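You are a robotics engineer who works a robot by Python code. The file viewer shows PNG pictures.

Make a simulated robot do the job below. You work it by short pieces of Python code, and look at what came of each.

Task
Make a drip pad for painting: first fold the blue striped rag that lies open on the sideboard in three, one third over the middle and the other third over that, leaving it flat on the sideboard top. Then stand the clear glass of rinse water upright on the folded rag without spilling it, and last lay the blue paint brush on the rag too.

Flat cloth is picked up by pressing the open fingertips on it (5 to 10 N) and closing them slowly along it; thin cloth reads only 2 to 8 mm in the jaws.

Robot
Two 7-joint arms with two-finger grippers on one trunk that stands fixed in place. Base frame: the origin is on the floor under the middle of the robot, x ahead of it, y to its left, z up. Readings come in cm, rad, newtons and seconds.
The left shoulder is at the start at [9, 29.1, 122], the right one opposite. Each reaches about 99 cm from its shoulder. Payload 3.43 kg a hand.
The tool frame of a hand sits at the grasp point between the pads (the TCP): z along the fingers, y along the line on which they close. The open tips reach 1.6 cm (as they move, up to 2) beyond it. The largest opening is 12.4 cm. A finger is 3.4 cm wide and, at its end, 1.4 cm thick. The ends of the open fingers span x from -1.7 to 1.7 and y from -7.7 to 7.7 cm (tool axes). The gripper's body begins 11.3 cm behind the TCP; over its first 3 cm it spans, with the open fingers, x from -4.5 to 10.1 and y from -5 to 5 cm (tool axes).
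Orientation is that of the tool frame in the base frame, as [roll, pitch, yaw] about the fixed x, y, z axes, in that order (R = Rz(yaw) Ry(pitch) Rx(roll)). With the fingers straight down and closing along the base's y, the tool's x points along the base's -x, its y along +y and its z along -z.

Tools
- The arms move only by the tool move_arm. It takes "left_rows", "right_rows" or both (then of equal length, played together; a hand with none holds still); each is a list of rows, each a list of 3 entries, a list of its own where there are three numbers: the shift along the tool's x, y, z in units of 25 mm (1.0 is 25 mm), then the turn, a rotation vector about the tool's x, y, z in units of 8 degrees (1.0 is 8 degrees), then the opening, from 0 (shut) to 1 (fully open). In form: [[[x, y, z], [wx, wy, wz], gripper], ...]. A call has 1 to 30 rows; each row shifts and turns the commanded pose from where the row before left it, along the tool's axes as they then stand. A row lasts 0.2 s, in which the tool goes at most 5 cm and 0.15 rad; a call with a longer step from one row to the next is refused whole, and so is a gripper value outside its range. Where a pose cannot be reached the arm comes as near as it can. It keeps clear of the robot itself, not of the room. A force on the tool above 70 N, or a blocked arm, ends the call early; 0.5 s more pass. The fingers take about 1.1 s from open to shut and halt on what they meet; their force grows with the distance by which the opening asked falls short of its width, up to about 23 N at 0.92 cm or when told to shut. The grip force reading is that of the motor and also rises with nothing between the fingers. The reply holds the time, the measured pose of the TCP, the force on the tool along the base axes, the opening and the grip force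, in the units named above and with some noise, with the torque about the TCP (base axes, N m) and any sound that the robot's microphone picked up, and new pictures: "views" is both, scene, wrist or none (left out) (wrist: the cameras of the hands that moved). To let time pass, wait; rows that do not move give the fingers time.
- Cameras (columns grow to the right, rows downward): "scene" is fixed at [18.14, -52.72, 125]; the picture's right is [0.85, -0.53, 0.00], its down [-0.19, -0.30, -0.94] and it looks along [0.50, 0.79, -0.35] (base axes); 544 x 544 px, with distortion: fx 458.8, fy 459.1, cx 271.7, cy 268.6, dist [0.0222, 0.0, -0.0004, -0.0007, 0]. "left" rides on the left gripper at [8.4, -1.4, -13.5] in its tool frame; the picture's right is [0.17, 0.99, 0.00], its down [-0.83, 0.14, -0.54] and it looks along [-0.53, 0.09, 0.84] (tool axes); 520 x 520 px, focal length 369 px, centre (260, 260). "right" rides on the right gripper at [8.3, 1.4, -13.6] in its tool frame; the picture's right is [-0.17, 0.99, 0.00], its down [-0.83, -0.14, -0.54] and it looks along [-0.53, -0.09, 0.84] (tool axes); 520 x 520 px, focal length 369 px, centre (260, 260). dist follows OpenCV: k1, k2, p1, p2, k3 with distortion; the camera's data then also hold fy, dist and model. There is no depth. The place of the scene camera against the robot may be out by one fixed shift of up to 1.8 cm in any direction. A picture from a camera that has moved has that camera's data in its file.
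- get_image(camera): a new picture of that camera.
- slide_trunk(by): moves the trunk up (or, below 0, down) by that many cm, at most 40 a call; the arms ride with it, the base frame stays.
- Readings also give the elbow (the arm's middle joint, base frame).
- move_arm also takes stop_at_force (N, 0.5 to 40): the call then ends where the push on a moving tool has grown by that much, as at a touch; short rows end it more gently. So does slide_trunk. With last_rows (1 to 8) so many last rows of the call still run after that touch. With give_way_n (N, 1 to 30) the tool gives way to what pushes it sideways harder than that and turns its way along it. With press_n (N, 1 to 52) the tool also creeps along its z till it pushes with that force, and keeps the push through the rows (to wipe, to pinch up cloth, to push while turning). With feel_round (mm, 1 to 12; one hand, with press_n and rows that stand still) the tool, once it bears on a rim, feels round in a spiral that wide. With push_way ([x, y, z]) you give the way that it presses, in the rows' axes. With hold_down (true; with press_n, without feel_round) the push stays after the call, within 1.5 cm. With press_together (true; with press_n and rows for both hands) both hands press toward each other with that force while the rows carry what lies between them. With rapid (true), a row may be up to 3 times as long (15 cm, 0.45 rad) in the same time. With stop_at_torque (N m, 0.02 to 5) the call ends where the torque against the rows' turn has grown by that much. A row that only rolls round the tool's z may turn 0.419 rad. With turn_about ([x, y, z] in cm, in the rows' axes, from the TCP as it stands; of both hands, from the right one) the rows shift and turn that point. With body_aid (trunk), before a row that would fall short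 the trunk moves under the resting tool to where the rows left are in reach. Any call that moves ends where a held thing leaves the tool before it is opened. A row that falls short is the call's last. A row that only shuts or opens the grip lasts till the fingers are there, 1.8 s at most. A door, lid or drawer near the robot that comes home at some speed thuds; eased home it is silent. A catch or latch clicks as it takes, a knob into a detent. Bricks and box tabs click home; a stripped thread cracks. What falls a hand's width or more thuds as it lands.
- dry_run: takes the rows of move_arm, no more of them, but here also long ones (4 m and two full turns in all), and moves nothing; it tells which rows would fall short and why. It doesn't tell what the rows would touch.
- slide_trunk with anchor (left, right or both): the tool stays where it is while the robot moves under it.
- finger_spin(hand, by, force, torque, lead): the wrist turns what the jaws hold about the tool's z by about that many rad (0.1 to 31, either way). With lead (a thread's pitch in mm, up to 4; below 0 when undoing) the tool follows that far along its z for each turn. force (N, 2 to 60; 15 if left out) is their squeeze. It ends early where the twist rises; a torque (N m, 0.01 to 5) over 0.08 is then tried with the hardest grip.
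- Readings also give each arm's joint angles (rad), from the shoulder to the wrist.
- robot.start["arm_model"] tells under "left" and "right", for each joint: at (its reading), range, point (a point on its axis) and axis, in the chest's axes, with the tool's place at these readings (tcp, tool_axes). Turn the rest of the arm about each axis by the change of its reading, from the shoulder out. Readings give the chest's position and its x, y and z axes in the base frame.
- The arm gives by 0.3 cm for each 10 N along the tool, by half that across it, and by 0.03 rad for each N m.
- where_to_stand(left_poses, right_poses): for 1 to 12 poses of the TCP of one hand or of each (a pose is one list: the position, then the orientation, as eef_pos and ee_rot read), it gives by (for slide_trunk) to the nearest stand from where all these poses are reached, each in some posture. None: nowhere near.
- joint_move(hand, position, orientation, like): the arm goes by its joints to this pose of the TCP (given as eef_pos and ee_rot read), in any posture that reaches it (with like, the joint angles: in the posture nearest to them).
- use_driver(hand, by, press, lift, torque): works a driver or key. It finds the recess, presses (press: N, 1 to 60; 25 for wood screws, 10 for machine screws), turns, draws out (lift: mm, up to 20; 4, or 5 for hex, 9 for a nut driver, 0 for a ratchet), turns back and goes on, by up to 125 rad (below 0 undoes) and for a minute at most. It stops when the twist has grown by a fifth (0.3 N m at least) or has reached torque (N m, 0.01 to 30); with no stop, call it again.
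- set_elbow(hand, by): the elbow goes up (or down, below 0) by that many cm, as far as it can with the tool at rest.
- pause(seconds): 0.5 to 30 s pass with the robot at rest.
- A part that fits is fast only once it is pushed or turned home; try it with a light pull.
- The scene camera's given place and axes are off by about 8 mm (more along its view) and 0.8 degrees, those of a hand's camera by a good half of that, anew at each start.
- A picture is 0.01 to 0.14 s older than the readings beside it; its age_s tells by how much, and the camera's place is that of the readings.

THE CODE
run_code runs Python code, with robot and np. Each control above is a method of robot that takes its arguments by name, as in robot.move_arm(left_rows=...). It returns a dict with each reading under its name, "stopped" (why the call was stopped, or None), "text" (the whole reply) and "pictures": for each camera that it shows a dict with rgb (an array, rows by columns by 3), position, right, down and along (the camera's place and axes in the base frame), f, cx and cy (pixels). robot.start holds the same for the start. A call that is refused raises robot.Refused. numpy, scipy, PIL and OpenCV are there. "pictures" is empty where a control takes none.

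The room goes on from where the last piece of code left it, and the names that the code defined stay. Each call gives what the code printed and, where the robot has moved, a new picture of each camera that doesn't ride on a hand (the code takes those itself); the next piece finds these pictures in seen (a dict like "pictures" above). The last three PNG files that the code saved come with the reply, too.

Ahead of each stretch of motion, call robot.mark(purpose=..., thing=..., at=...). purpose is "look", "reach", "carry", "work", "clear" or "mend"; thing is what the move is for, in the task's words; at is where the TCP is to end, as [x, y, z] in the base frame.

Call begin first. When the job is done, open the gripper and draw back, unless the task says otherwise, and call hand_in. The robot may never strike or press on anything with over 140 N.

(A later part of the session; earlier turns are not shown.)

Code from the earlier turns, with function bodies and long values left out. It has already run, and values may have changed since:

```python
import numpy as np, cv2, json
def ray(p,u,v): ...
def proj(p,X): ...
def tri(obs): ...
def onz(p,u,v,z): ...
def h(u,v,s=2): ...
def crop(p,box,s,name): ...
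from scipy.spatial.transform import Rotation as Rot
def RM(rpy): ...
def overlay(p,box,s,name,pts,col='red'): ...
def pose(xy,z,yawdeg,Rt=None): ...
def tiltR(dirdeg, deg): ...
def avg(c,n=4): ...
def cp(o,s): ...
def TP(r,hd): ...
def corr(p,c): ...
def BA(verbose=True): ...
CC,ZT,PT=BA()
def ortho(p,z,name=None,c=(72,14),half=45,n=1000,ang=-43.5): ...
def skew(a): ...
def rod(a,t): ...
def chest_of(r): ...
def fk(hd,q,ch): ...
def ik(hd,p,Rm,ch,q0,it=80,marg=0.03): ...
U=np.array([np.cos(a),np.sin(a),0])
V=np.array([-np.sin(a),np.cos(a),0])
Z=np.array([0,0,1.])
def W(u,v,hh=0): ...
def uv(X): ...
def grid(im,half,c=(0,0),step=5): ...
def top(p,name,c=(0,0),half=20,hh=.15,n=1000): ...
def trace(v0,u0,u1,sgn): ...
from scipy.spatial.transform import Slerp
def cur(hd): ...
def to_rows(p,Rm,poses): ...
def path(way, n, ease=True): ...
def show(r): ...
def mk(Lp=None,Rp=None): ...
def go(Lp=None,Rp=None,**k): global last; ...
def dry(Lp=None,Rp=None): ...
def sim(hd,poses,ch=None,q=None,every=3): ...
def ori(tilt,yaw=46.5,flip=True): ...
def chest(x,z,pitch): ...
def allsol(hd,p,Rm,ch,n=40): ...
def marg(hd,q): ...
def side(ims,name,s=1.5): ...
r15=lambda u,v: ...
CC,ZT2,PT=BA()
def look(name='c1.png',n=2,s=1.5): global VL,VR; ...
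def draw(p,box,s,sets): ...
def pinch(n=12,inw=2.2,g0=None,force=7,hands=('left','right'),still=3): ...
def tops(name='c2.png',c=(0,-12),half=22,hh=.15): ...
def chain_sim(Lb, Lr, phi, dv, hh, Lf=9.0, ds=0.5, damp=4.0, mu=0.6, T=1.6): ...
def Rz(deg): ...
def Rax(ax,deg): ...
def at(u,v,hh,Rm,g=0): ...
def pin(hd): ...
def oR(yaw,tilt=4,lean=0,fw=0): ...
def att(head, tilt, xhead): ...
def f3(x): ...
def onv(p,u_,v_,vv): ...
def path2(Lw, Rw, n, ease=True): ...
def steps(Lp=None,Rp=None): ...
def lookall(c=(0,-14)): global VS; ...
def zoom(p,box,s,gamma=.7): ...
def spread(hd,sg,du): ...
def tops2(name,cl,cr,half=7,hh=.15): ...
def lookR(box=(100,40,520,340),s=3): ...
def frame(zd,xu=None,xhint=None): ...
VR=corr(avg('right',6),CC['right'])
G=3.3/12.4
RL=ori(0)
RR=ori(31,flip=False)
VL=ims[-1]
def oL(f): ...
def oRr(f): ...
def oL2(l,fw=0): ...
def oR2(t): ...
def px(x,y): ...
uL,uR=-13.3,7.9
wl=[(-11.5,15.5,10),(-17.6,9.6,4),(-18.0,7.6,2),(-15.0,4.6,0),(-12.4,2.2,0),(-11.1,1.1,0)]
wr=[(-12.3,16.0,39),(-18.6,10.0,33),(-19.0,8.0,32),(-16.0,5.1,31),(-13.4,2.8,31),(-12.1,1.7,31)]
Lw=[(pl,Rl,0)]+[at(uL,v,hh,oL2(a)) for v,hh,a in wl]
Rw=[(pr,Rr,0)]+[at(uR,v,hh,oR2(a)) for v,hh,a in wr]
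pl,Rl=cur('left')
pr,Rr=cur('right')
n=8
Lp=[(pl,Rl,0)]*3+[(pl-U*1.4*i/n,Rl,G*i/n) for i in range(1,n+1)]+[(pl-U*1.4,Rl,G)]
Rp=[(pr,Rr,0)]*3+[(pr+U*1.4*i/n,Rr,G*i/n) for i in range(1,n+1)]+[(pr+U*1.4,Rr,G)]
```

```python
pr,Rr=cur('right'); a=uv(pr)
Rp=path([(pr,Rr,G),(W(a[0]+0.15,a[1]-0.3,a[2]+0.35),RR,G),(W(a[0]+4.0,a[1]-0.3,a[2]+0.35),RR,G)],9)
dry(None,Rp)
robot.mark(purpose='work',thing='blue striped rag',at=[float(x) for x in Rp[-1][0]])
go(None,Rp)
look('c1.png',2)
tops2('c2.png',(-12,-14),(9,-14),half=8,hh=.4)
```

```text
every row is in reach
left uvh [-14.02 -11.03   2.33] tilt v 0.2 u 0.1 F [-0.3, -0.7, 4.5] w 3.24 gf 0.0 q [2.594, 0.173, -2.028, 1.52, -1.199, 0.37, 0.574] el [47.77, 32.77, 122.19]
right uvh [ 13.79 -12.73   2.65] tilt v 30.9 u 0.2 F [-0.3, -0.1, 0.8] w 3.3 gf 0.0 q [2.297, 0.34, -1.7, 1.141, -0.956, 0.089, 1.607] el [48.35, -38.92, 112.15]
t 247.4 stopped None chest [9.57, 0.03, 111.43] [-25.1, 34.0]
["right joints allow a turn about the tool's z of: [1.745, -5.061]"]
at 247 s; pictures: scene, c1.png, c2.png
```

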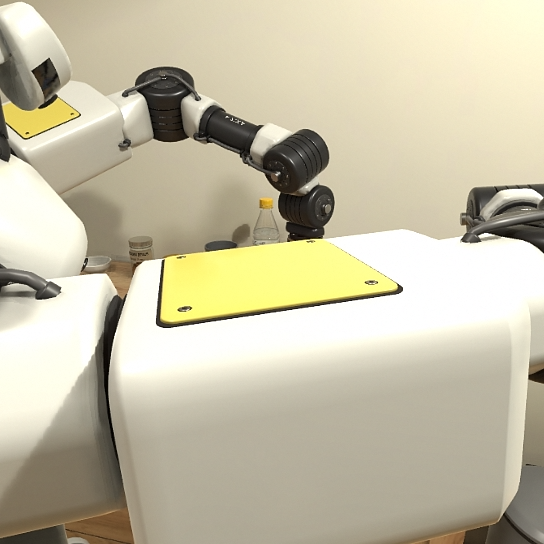

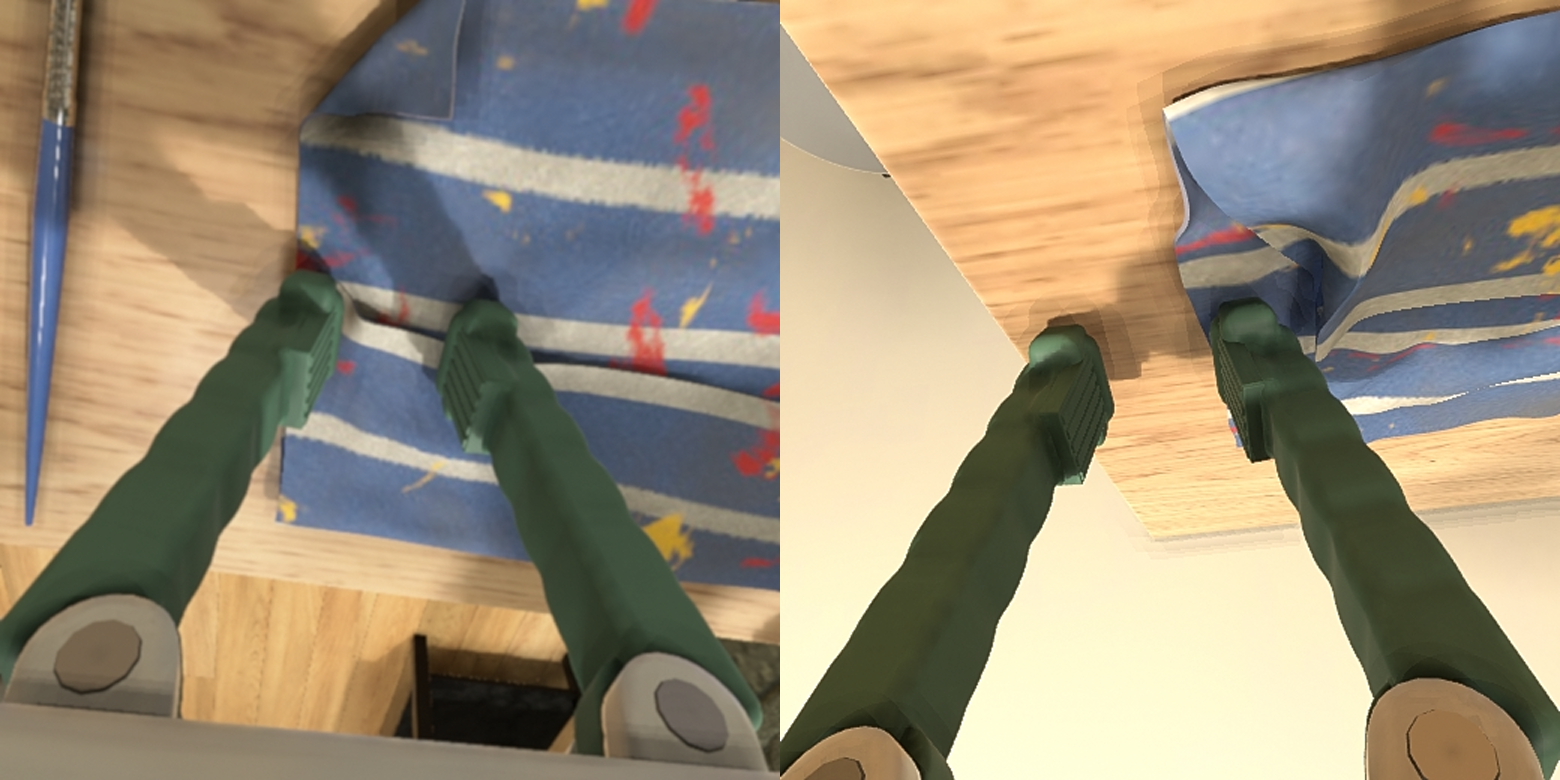

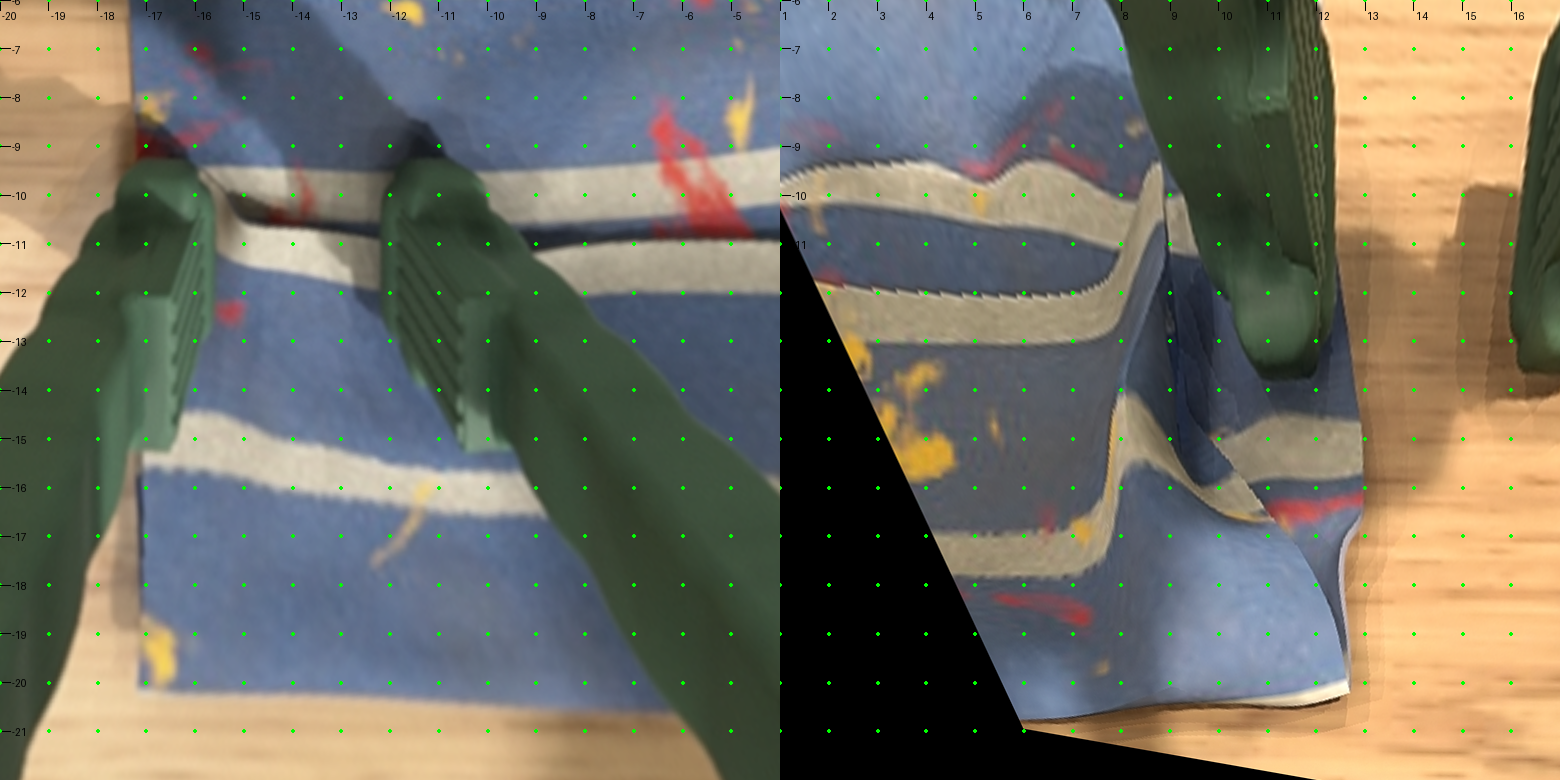

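```python
look('c1.png',4)
crop(VR,(230,40,520,310),4,'c2.png')
crop(VL,(180,0,400,130),5,'c3.png')
print(uv(np.array(VR['position'])))
```

```text
[ 12.25 -27.1    9.69]
at 247 s; pictures: c1.png, c2.png, c3.png
```

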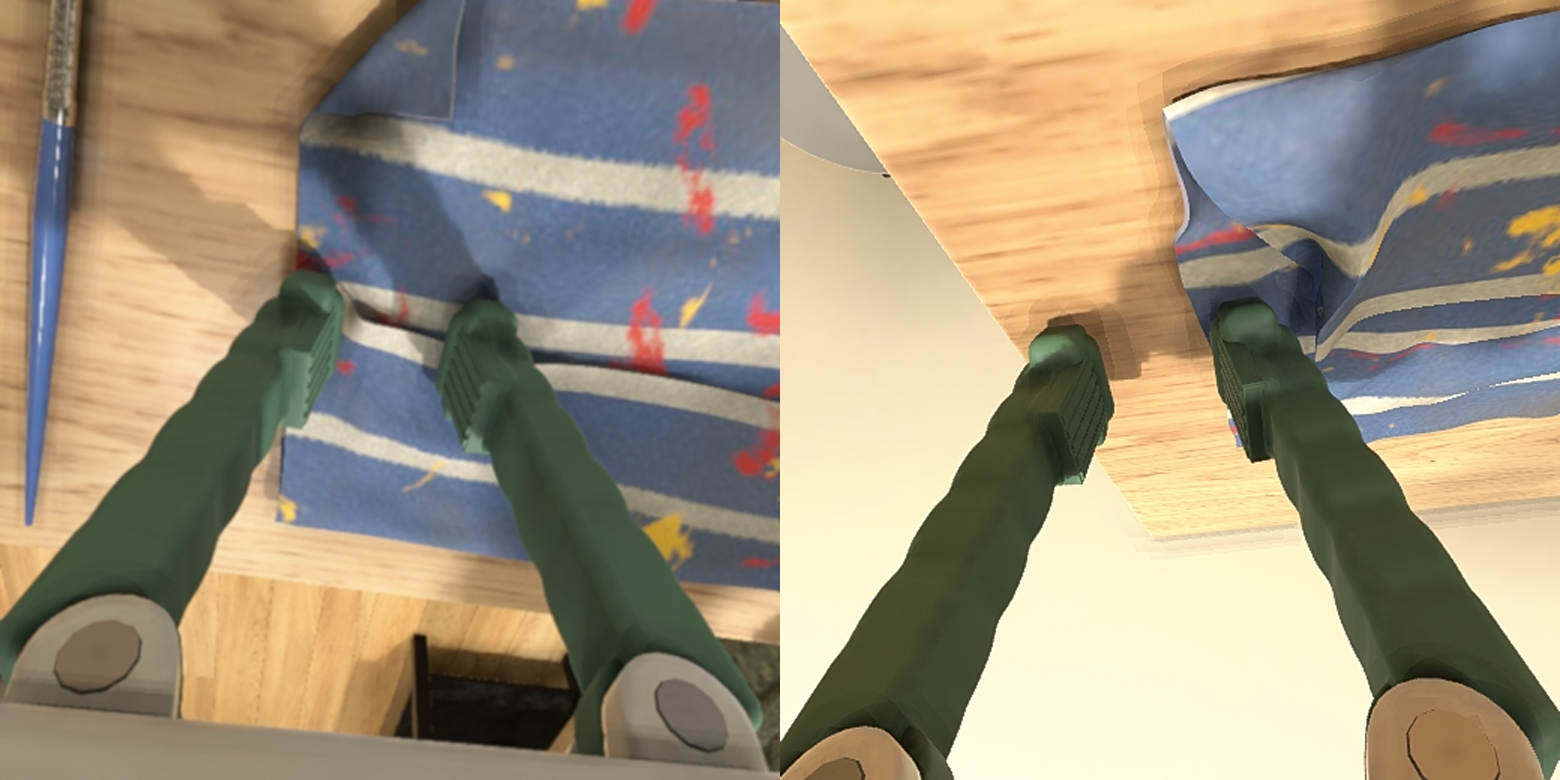

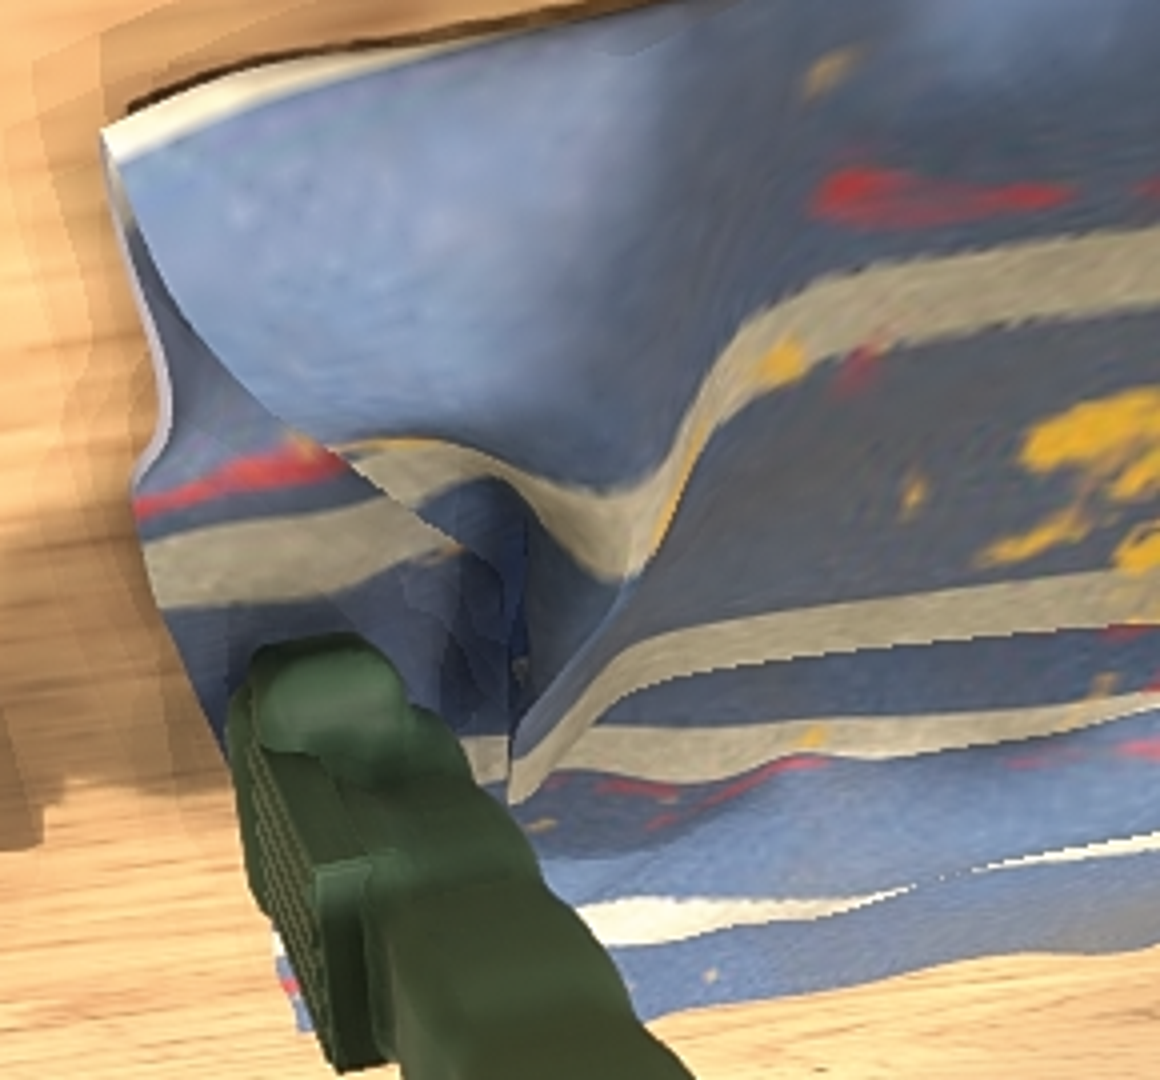

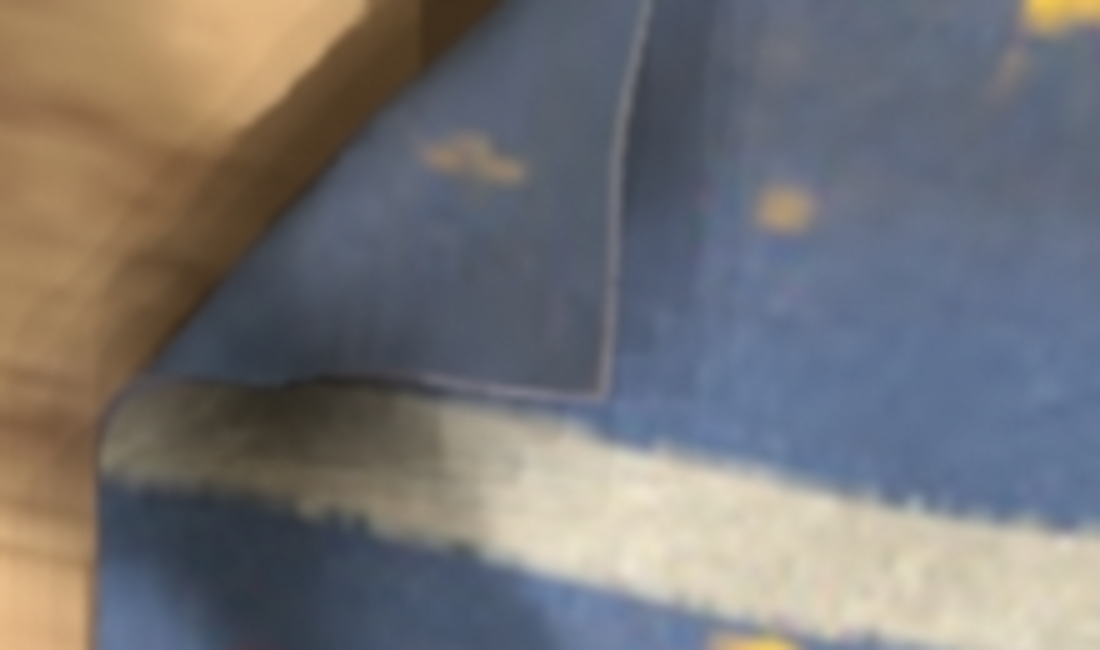

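```python
pl,Rl=cur('left'); pr,Rr=cur('right')
fD=(U+V)/np.sqrt(2); dD=(V-U)/np.sqrt(2)
RL0=Rz(-45)@ori(0)
def RLf(lean): return Rax(U,180)@Rax(fD,-(180-lean))@RL0
RR0=ori(31,flip=True)
def rollR(a): return RR@Rot.from_euler('z',-a,degrees=True).as_matrix()
print(np.round(rollR(180)-RR0,3).max(), RLf(50)[:,2]@np.c_[U,V,Z], RLf(50)[:,0]@np.c_[U,V,Z])
for tf in(105,115,120):
    Lw=[(pl,Rl,G),(W(-14.2,-10.5,5),RL,G),(W(-14.3,-7,6.5),Rz(-25)@RL,G),(W(-14.5,-3.4,5.5),RL0,G)]
    Rw=[(pr,Rr,G),(W(13.3,-12,6),rollR(25),G),(W(11,-8,7.5),rollR(100),G),(W(9,-3.4,6.3),rollR(180),G)]
    a,b=path2(Lw,Rw,8)
    a+=[(W(-14.5,-3.4,2.0),RL0,G)]; b+=[(W(8.3,-3.0,2.3),RR0,G)]
    sl=Slerp([0,1],Rot.from_matrix([RL0,RLf(50)]))
    for f in np.linspace(0,1,13)[1:]:
        al=np.radians(160*f)
        a.append(at(-13.8,-10.5+6.3*np.cos(al),0.5+6.3*np.sin(al),sl(f).as_matrix()))
        al=np.radians(143*f)
        b.append(at(7.6,-10.5+8.2*np.cos(al),0.7+8*np.sin(al),ori(31+(tf-31)*f,flip=True)))
    print(tf); dry(a,b)
sim('left',a); sim('right',b)
```

```text
0.0 [ 0.54  0.54 -0.64] [ 0.71 -0.71  0.  ]
105
left hand would fall short: row 20, 21 (row 20: the arm would meet the robot's body; short by 1.5 cm and 0.14 rad; another posture of the arm reaches the last pose; with body_aid the robot looks for a place from which the rows are in reach)
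115
left hand would fall short: row 20, 21 (row 20: the arm would meet the robot's body; short by 1.5 cm and 0.14 rad; another posture of the arm reaches the last pose; with body_aid the robot looks for a place from which the rows are in reach)
120
left hand would fall short: row 20, 21 (row 20: the arm would meet the robot's body; short by 1.5 cm and 0.14 rad; another posture of the arm reaches the last pose; with body_aid the robot looks for a place from which the rows are in reach)
left 2 [ 2.67  0.19 -2.07  1.48 -1.2   0.46  0.28] err 0.00 0.000 elbow [ 46.48  33.52 125.15]
left 5 [ 2.7   0.19 -2.17  1.42 -1.14  0.53 -0.15] err 0.02 0.001 elbow [ 46.1   33.7  125.97]
left 8 [ 2.65  0.19 -2.24  1.39 -1.06  0.5  -0.34] err 0.00 0.000 elbow [ 47.02  33.75 123.74]
left 11 [ 2.79  0.09 -2.25  1.6  -1.06  0.33 -0.48] err 0.00 0.000 elbow [ 44.88  30.12 128.97]
left 14 [ 2.91 -0.01 -2.24  1.85 -1.06  0.11 -0.56] err 0.00 0.000 elbow [ 42.45  26.38 132.64]
left 17 [ 2.95 -0.15 -2.24  2.06 -1.07 -0.18 -0.6 ] err 0.00 0.000 elbow [ 40.84  20.82 133.44]
left 20 [ 2.89 -0.34 -2.34  2.21 -1.11 -0.54 -0.63] err 0.00 0.000 elbow [ 40.48  13.97 130.23]
right 2 [ 2.48  0.24 -1.97  1.13 -0.81  0.28  0.68] err 0.00 0.000 elbow [ 48.36 -35.33 118.37]
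right 5 [ 2.59  0.05 -2.31  1.05 -0.5   0.45 -0.32] err 0.00 0.000 elbow [ 48.08 -28.74 121.47]
right 8 [ 2.53 -0.08 -2.53  0.95 -0.27  0.48 -0.84] err 0.00 0.000 elbow [ 48.42 -23.97 118.89]
right 11 [ 2.59  0.19 -2.46  1.41  0.01 -0.03 -0.95] err 0.01 0.000 elbow [ 47.78 -34.33 121.23]
right 14 [ 2.47  0.4  -2.48  1.62  0.49 -0.31 -1.28] err 0.01 0.000 elbow [ 46.88 -42.32 116.41]
right 17 [ 2.17  0.48 -2.48  1.55  1.08 -0.26 -1.65] err 0.00 0.000 elbow [ 46.03 -44.99 105.63]
right 20 [ 1.73  0.39 -2.22  1.09  1.47  0.03 -1.66] err 0.00 0.000 elbow [ 42.2  -41.23  90.74]
at 247 s; pictures: scene
```

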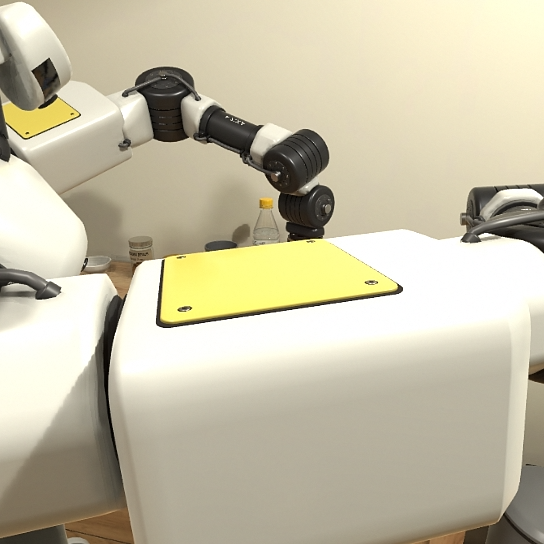

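```python
def RLf2(lean,hd):  # fingers lean by 'lean' toward hd degrees from +u to +v; nearest to the ideal flip
    Ri=RLf(90); z=np.sin(np.radians(lean))*(np.cos(np.radians(hd))*U+np.sin(np.radians(hd))*V)-np.cos(np.radians(lean))*Z
    ax=np.cross(Ri[:,2],z); an=np.degrees(np.arccos(Ri[:,2]@z))
    return Rax(ax/np.linalg.norm(ax),an)@Ri,an
for lean,hd in[(40,45),(50,25),(50,10),(55,20),(45,20),(60,10)]:
    Rf,an=RLf2(lean,hd)
    a,b=path2(Lw,Rw,8)
    a+=[(W(-14.5,-3.4,2.0),RL0,G)]; b+=[(W(8.3,-3.0,2.3),RR0,G)]
    sl=Slerp([0,1],Rot.from_matrix([RL0,Rf]))
    for f in np.linspace(0,1,13)[1:]:
        al=np.radians(160*f)
        a.append(at(-13.8,-10.5+6.3*np.cos(al),0.5+6.3*np.sin(al),sl(f).as_matrix()))
        al=np.radians(143*f)
        b.append(at(7.6,-10.5+8.2*np.cos(al),0.7+8*np.sin(al),ori(31+(115-31)*f,flip=True)))
    print(lean,hd,'residual',round(an)); dry(a,b); sim('left',a,every=30)
```

```text
40 45 residual 50
every row is in reach
left 20 [ 2.91 -0.17 -2.29  2.16 -0.97 -0.38 -0.9 ] err 0.00 0.000 elbow [ 41.61  20.05 132.13]
50 25 residual 44
every row is in reach
left 20 [ 2.82 -0.   -2.37  2.32 -0.82 -0.86 -1.18] err 0.01 0.001 elbow [ 44.47  26.72 129.56]
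50 10 residual 51
every row is in reach
left 20 [ 2.7   0.39 -2.36  2.32 -0.38 -0.81 -1.97] err 0.00 0.000 elbow [ 44.69  41.64 124.68]
55 20 residual 42
every row is in reach
left 20 [ 2.75  0.11 -2.4   2.35 -0.67 -1.04 -1.44] err 0.01 0.000 elbow [ 45.81  31.02 127.11]
45 20 residual 50
every row is in reach
left 20 [ 2.81  0.15 -2.34  2.29 -0.67 -0.72 -1.45] err 0.01 0.000 elbow [ 44.44  32.62 129.44]
60 10 residual 45
every row is in reach
left 20 [ 2.5   0.53 -2.4   2.35  0.11 -1.02 -2.62] err 0.00 0.000 elbow [ 44.77  46.83 117.09]
at 247 s; pictures: scene
```

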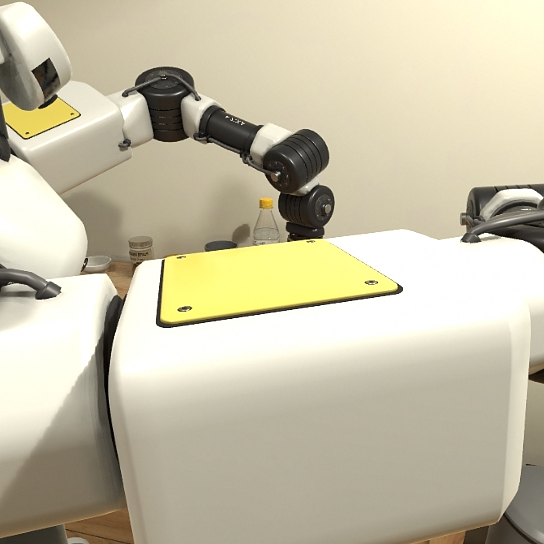

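```python
pl,Rl=cur('left'); pr,Rr=cur('right')
GL=2.7/12.4
Lw=[(pl,Rl,G),(W(-14.05,-10.9,5),RL,G),(W(-14.2,-7,6.8),Rz(-25)@RL,G),(W(-14.5,-3.4,5.6),RL0,GL)]
Rw=[(pr,Rr,G),(W(13.5,-12.3,6),rollR(22),G),(W(11,-8,7.5),rollR(100),G),(W(9,-3.4,6.0),rollR(180),G)]
Lp,Rp=path2(Lw,Rw,26); dry(Lp,Rp); print(steps(Lp,Rp))
robot.mark(purpose='reach',thing='blue striped rag',at=[float(x) for x in Lw[-1][0]])
go(Lp,Rp)
look('c1.png',3)
tops2('c2.png',(-14,-5),(8,-5),half=7)
```

```text
every row is in reach
[(0.86, 0.043), (1.11, 0.134)]
left uvh [-14.5   -3.42   5.48] tilt v -0.4 u -0.5 F [0.1, -0.3, 0.1] w 2.8 gf 0.0 q [2.656, 0.201, -2.152, 1.361, -1.183, 0.515, -0.403] el [46.49, 33.98, 124.34]
right uvh [ 9.21 -3.37  6.19] tilt v 30.9 u 0.0 F [0.5, -0.8, -0.3] w 3.3 gf 0.0 q [2.492, -0.002, -2.199, 0.902, -0.62, 0.443, -1.15] el [49.0, -26.5, 118.34]
t 253.0 stopped None chest [9.59, 0.1, 111.69] [-25.1, 34.0]
["left joints allow a turn about the tool's z of: [2.793, -3.491]", "right joints allow a turn about the tool's z of: [6.283, -2.094]"]
at 253 s; pictures: scene, c1.png, c2.png
```

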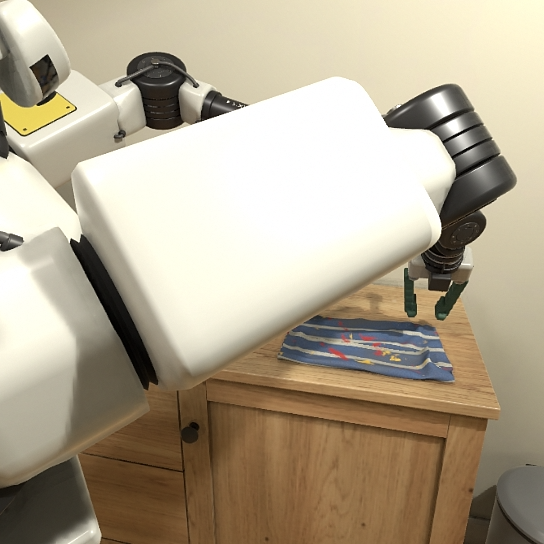

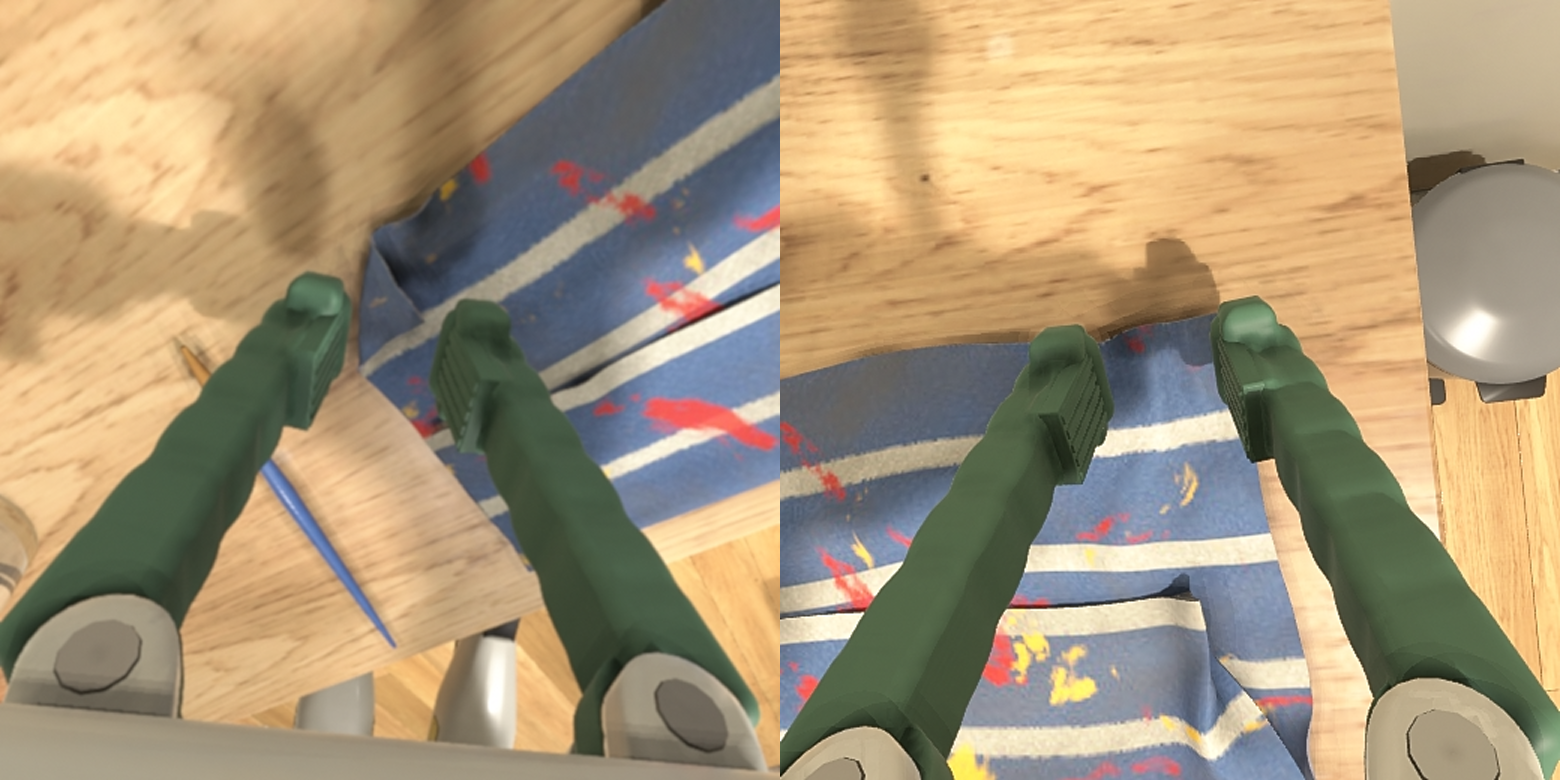

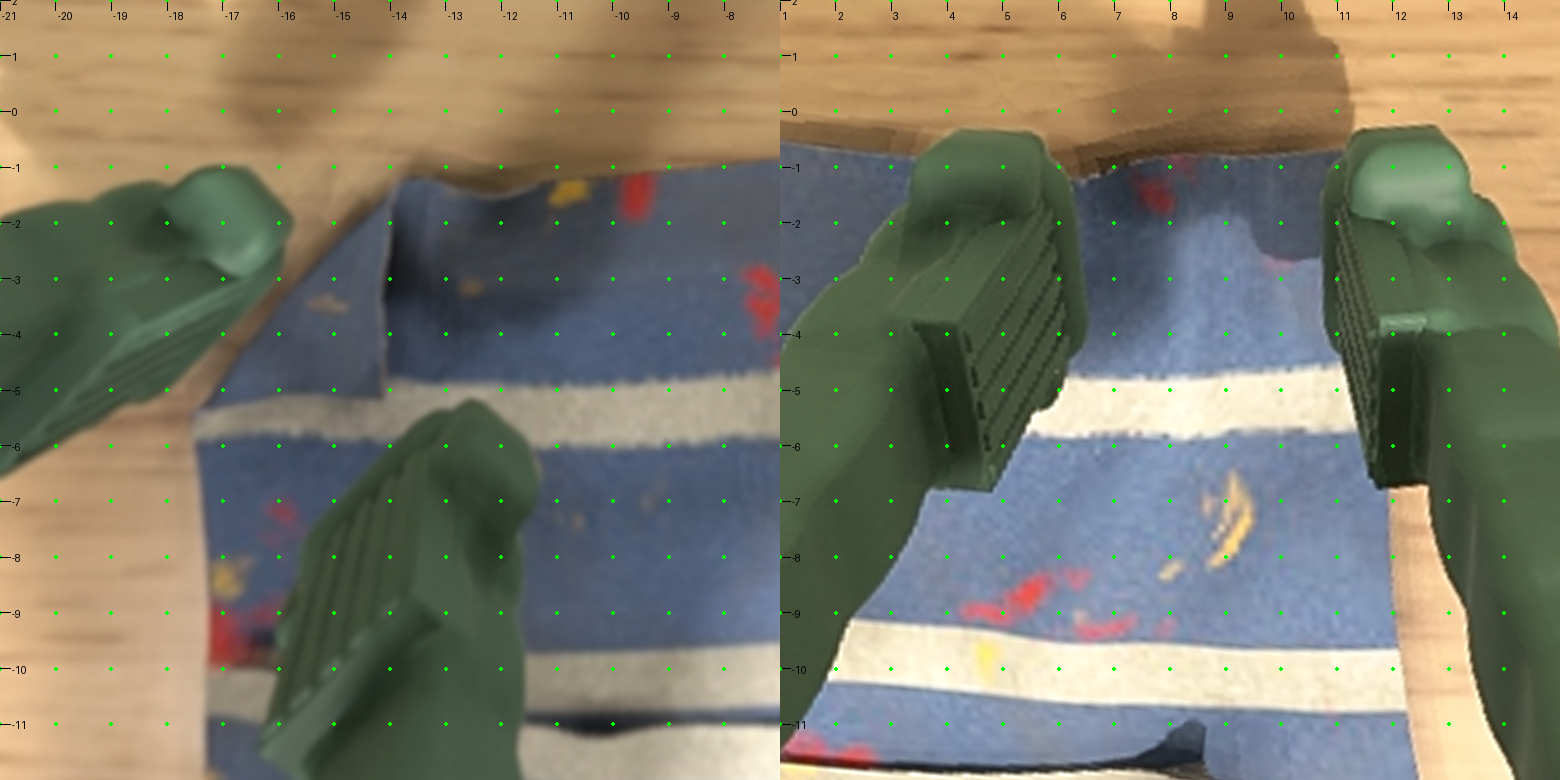

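```python
VL_prev=VL
VS=corr(avg('scene',4),CC['scene']); crop(VS,(270,295,470,395),7,'c1.png')
crop(VL,(210,120,340,270),7,'c2.png')
top(VR,'c3.png',c=(2,-10),half=14,hh=.3)
print(uv(np.array(VL['position'])),uv(np.array(VR['position'])))
```

```text
[-9.61  3.28 19.48] [10.92 -2.85 22.18]
at 253 s; pictures: c1.png, c2.png, c3.png
```

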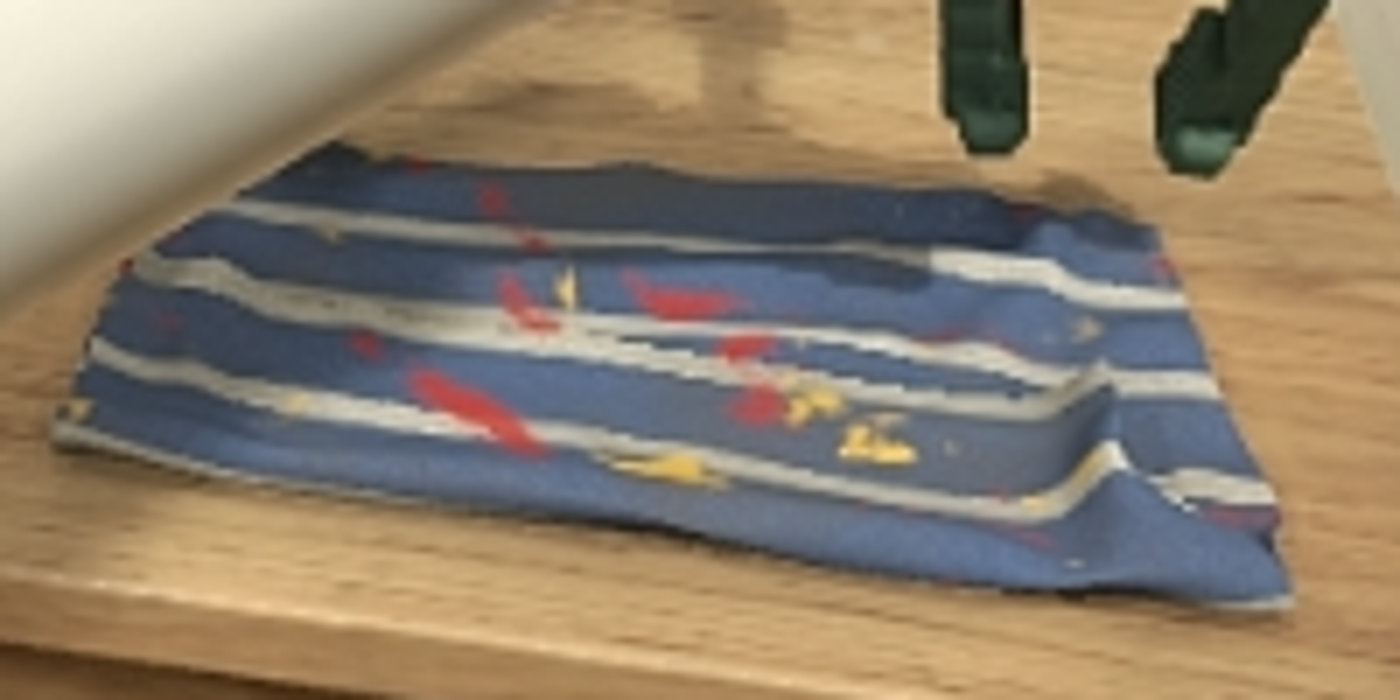

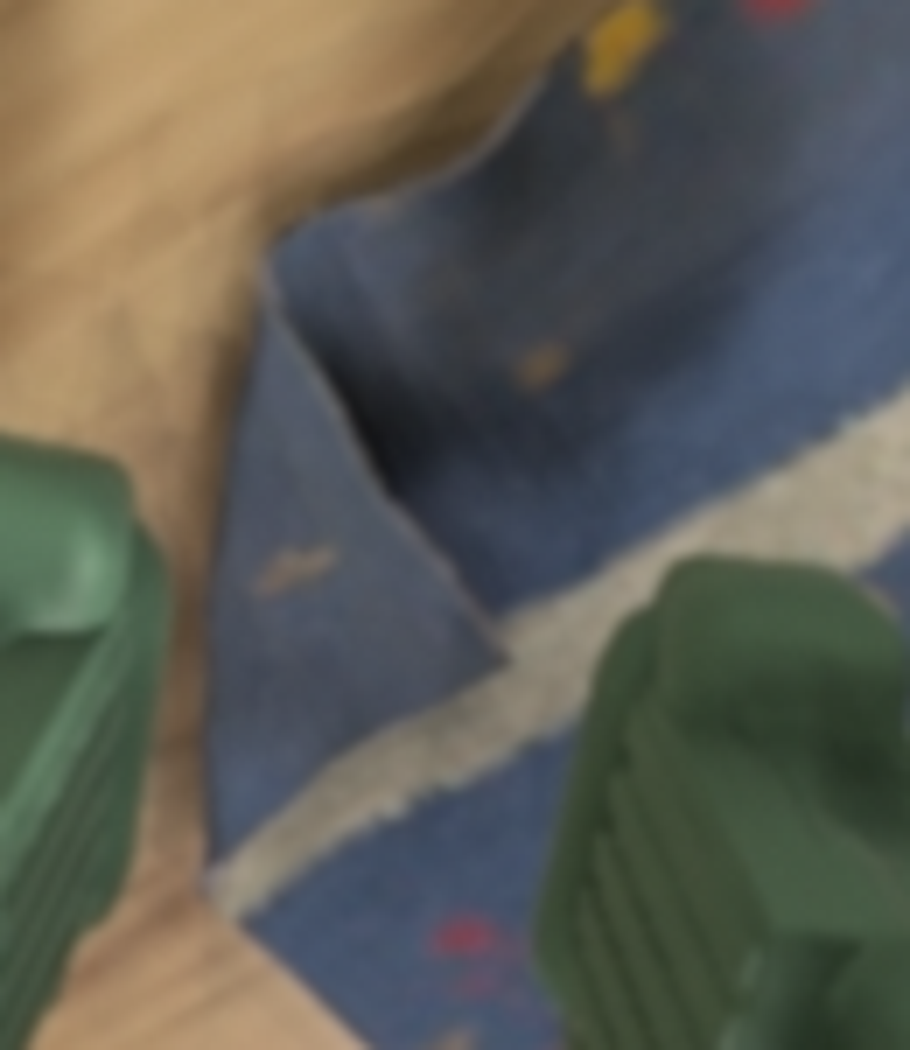

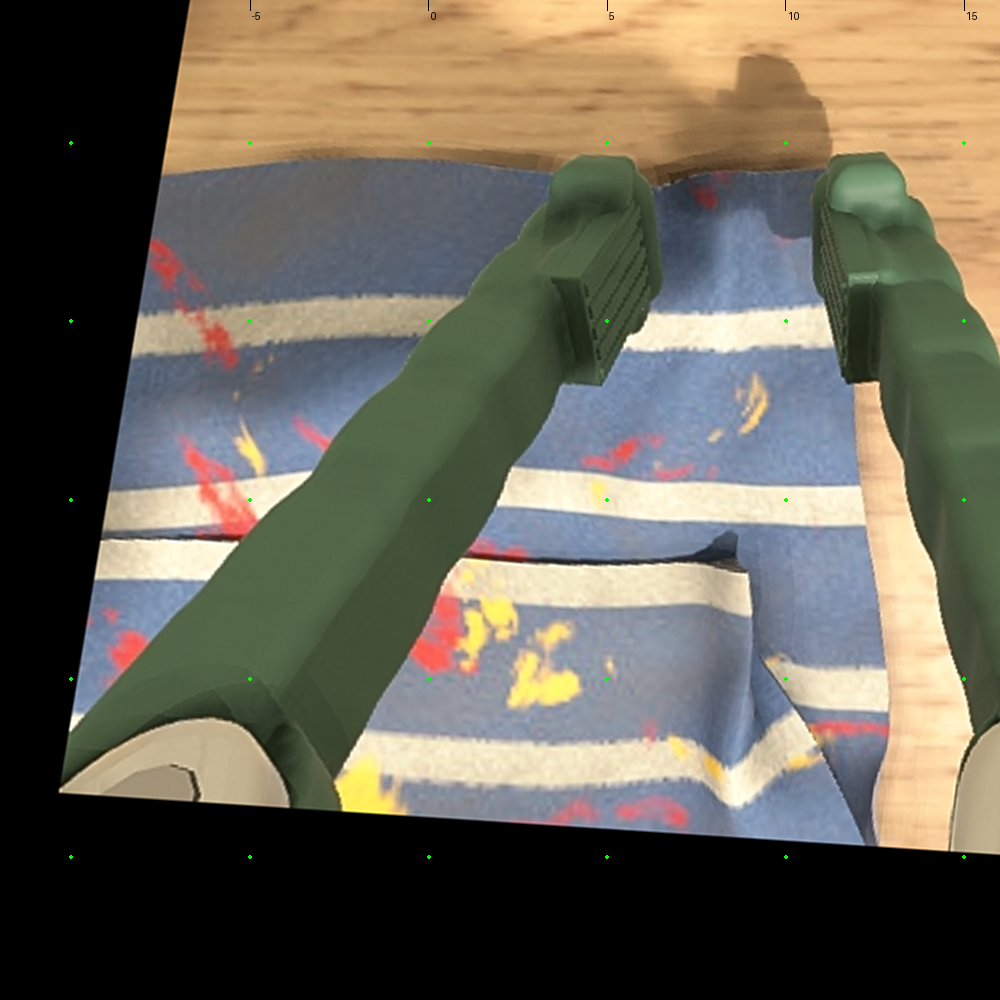

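```python
print(uv(onz(VS,270+1157/7,295+228/7,ZT+.3)),uv(onz(VS,270+1290/7,295+603/7,ZT+.3)),uv(onz(VS,270+1215/7,295+388/7,ZT+.2)))
pl,Rl=cur('left'); pr,Rr=cur('right')
GL=3.6/12.4
RR0=ori(32,flip=True)
Lp=path([(pl,Rl,2.8/12.4),(W(-14.5,-3.7,4.3),RL0,GL),(W(-14.52,-3.76,2.65),RL0,GL)],6)
Rp=path([(pr,Rr,G),(W(8.4,-2.55,3.15),RR0,G)],6)
dry(Lp,Rp); dry(None,Rp+[(W(8.4,-2.1,2.3),RR0,G)])
```

```text
[11.69 -0.88  0.3 ] [ 12.56 -19.58   0.3 ] [12.18 -9.63  0.2 ]
every row is in reach
every row is in reach
at 253 s; pictures: scene
```

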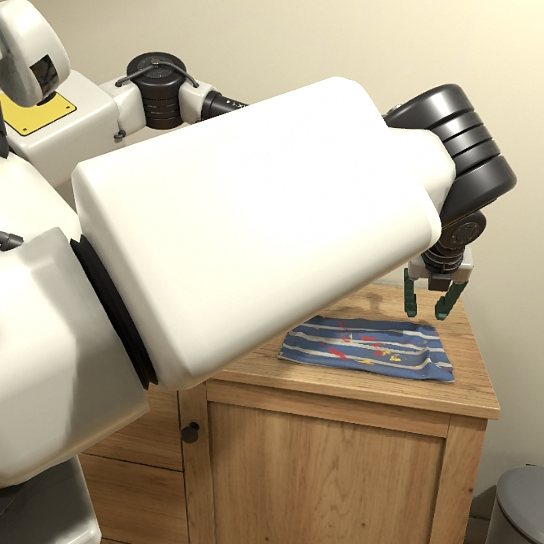

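```python
RR0=ori(31,flip=True)
Rp=path([(pr,Rr,G),(W(8.45,-2.6,3.15),RR0,G)],6)
dry(None,Rp+[(W(8.45,-2.15,2.3),RR0,G)])
robot.mark(purpose='reach',thing='blue striped rag',at=[float(x) for x in Lp[-1][0]])
go(Lp,Rp)
VL_prev=VL
look('c1.png',3)
tops2('c2.png',(-14,-4),(8,-4),half=6)
crop(VL,(190,120,350,300),6,'c3.png')
```

```text
every row is in reach
left uvh [-14.53  -3.75   2.62] tilt v 0.3 u -0.1 F [-0.1, -0.9, -1.1] w 3.56 gf 0.0 q [2.611, 0.208, -2.149, 1.388, -1.152, 0.449, -0.382] el [47.12, 34.4, 122.68]
right uvh [ 8.45 -2.58  2.93] tilt v 30.9 u -0.0 F [-0.4, -0.3, 0.6] w 3.3 gf 0.0 q [2.433, -0.033, -2.21, 0.859, -0.597, 0.417, -1.154] el [49.13, -25.29, 116.19]
t 254.7 stopped None chest [9.54, 0.08, 111.7] [-25.1, 34.0]
["left joints allow a turn about the tool's z of: [2.793, -3.491]", "right joints allow a turn about the tool's z of: [6.283, -0.175]"]
at 255 s; pictures: scene, c1.png, c2.png, c3.png
```

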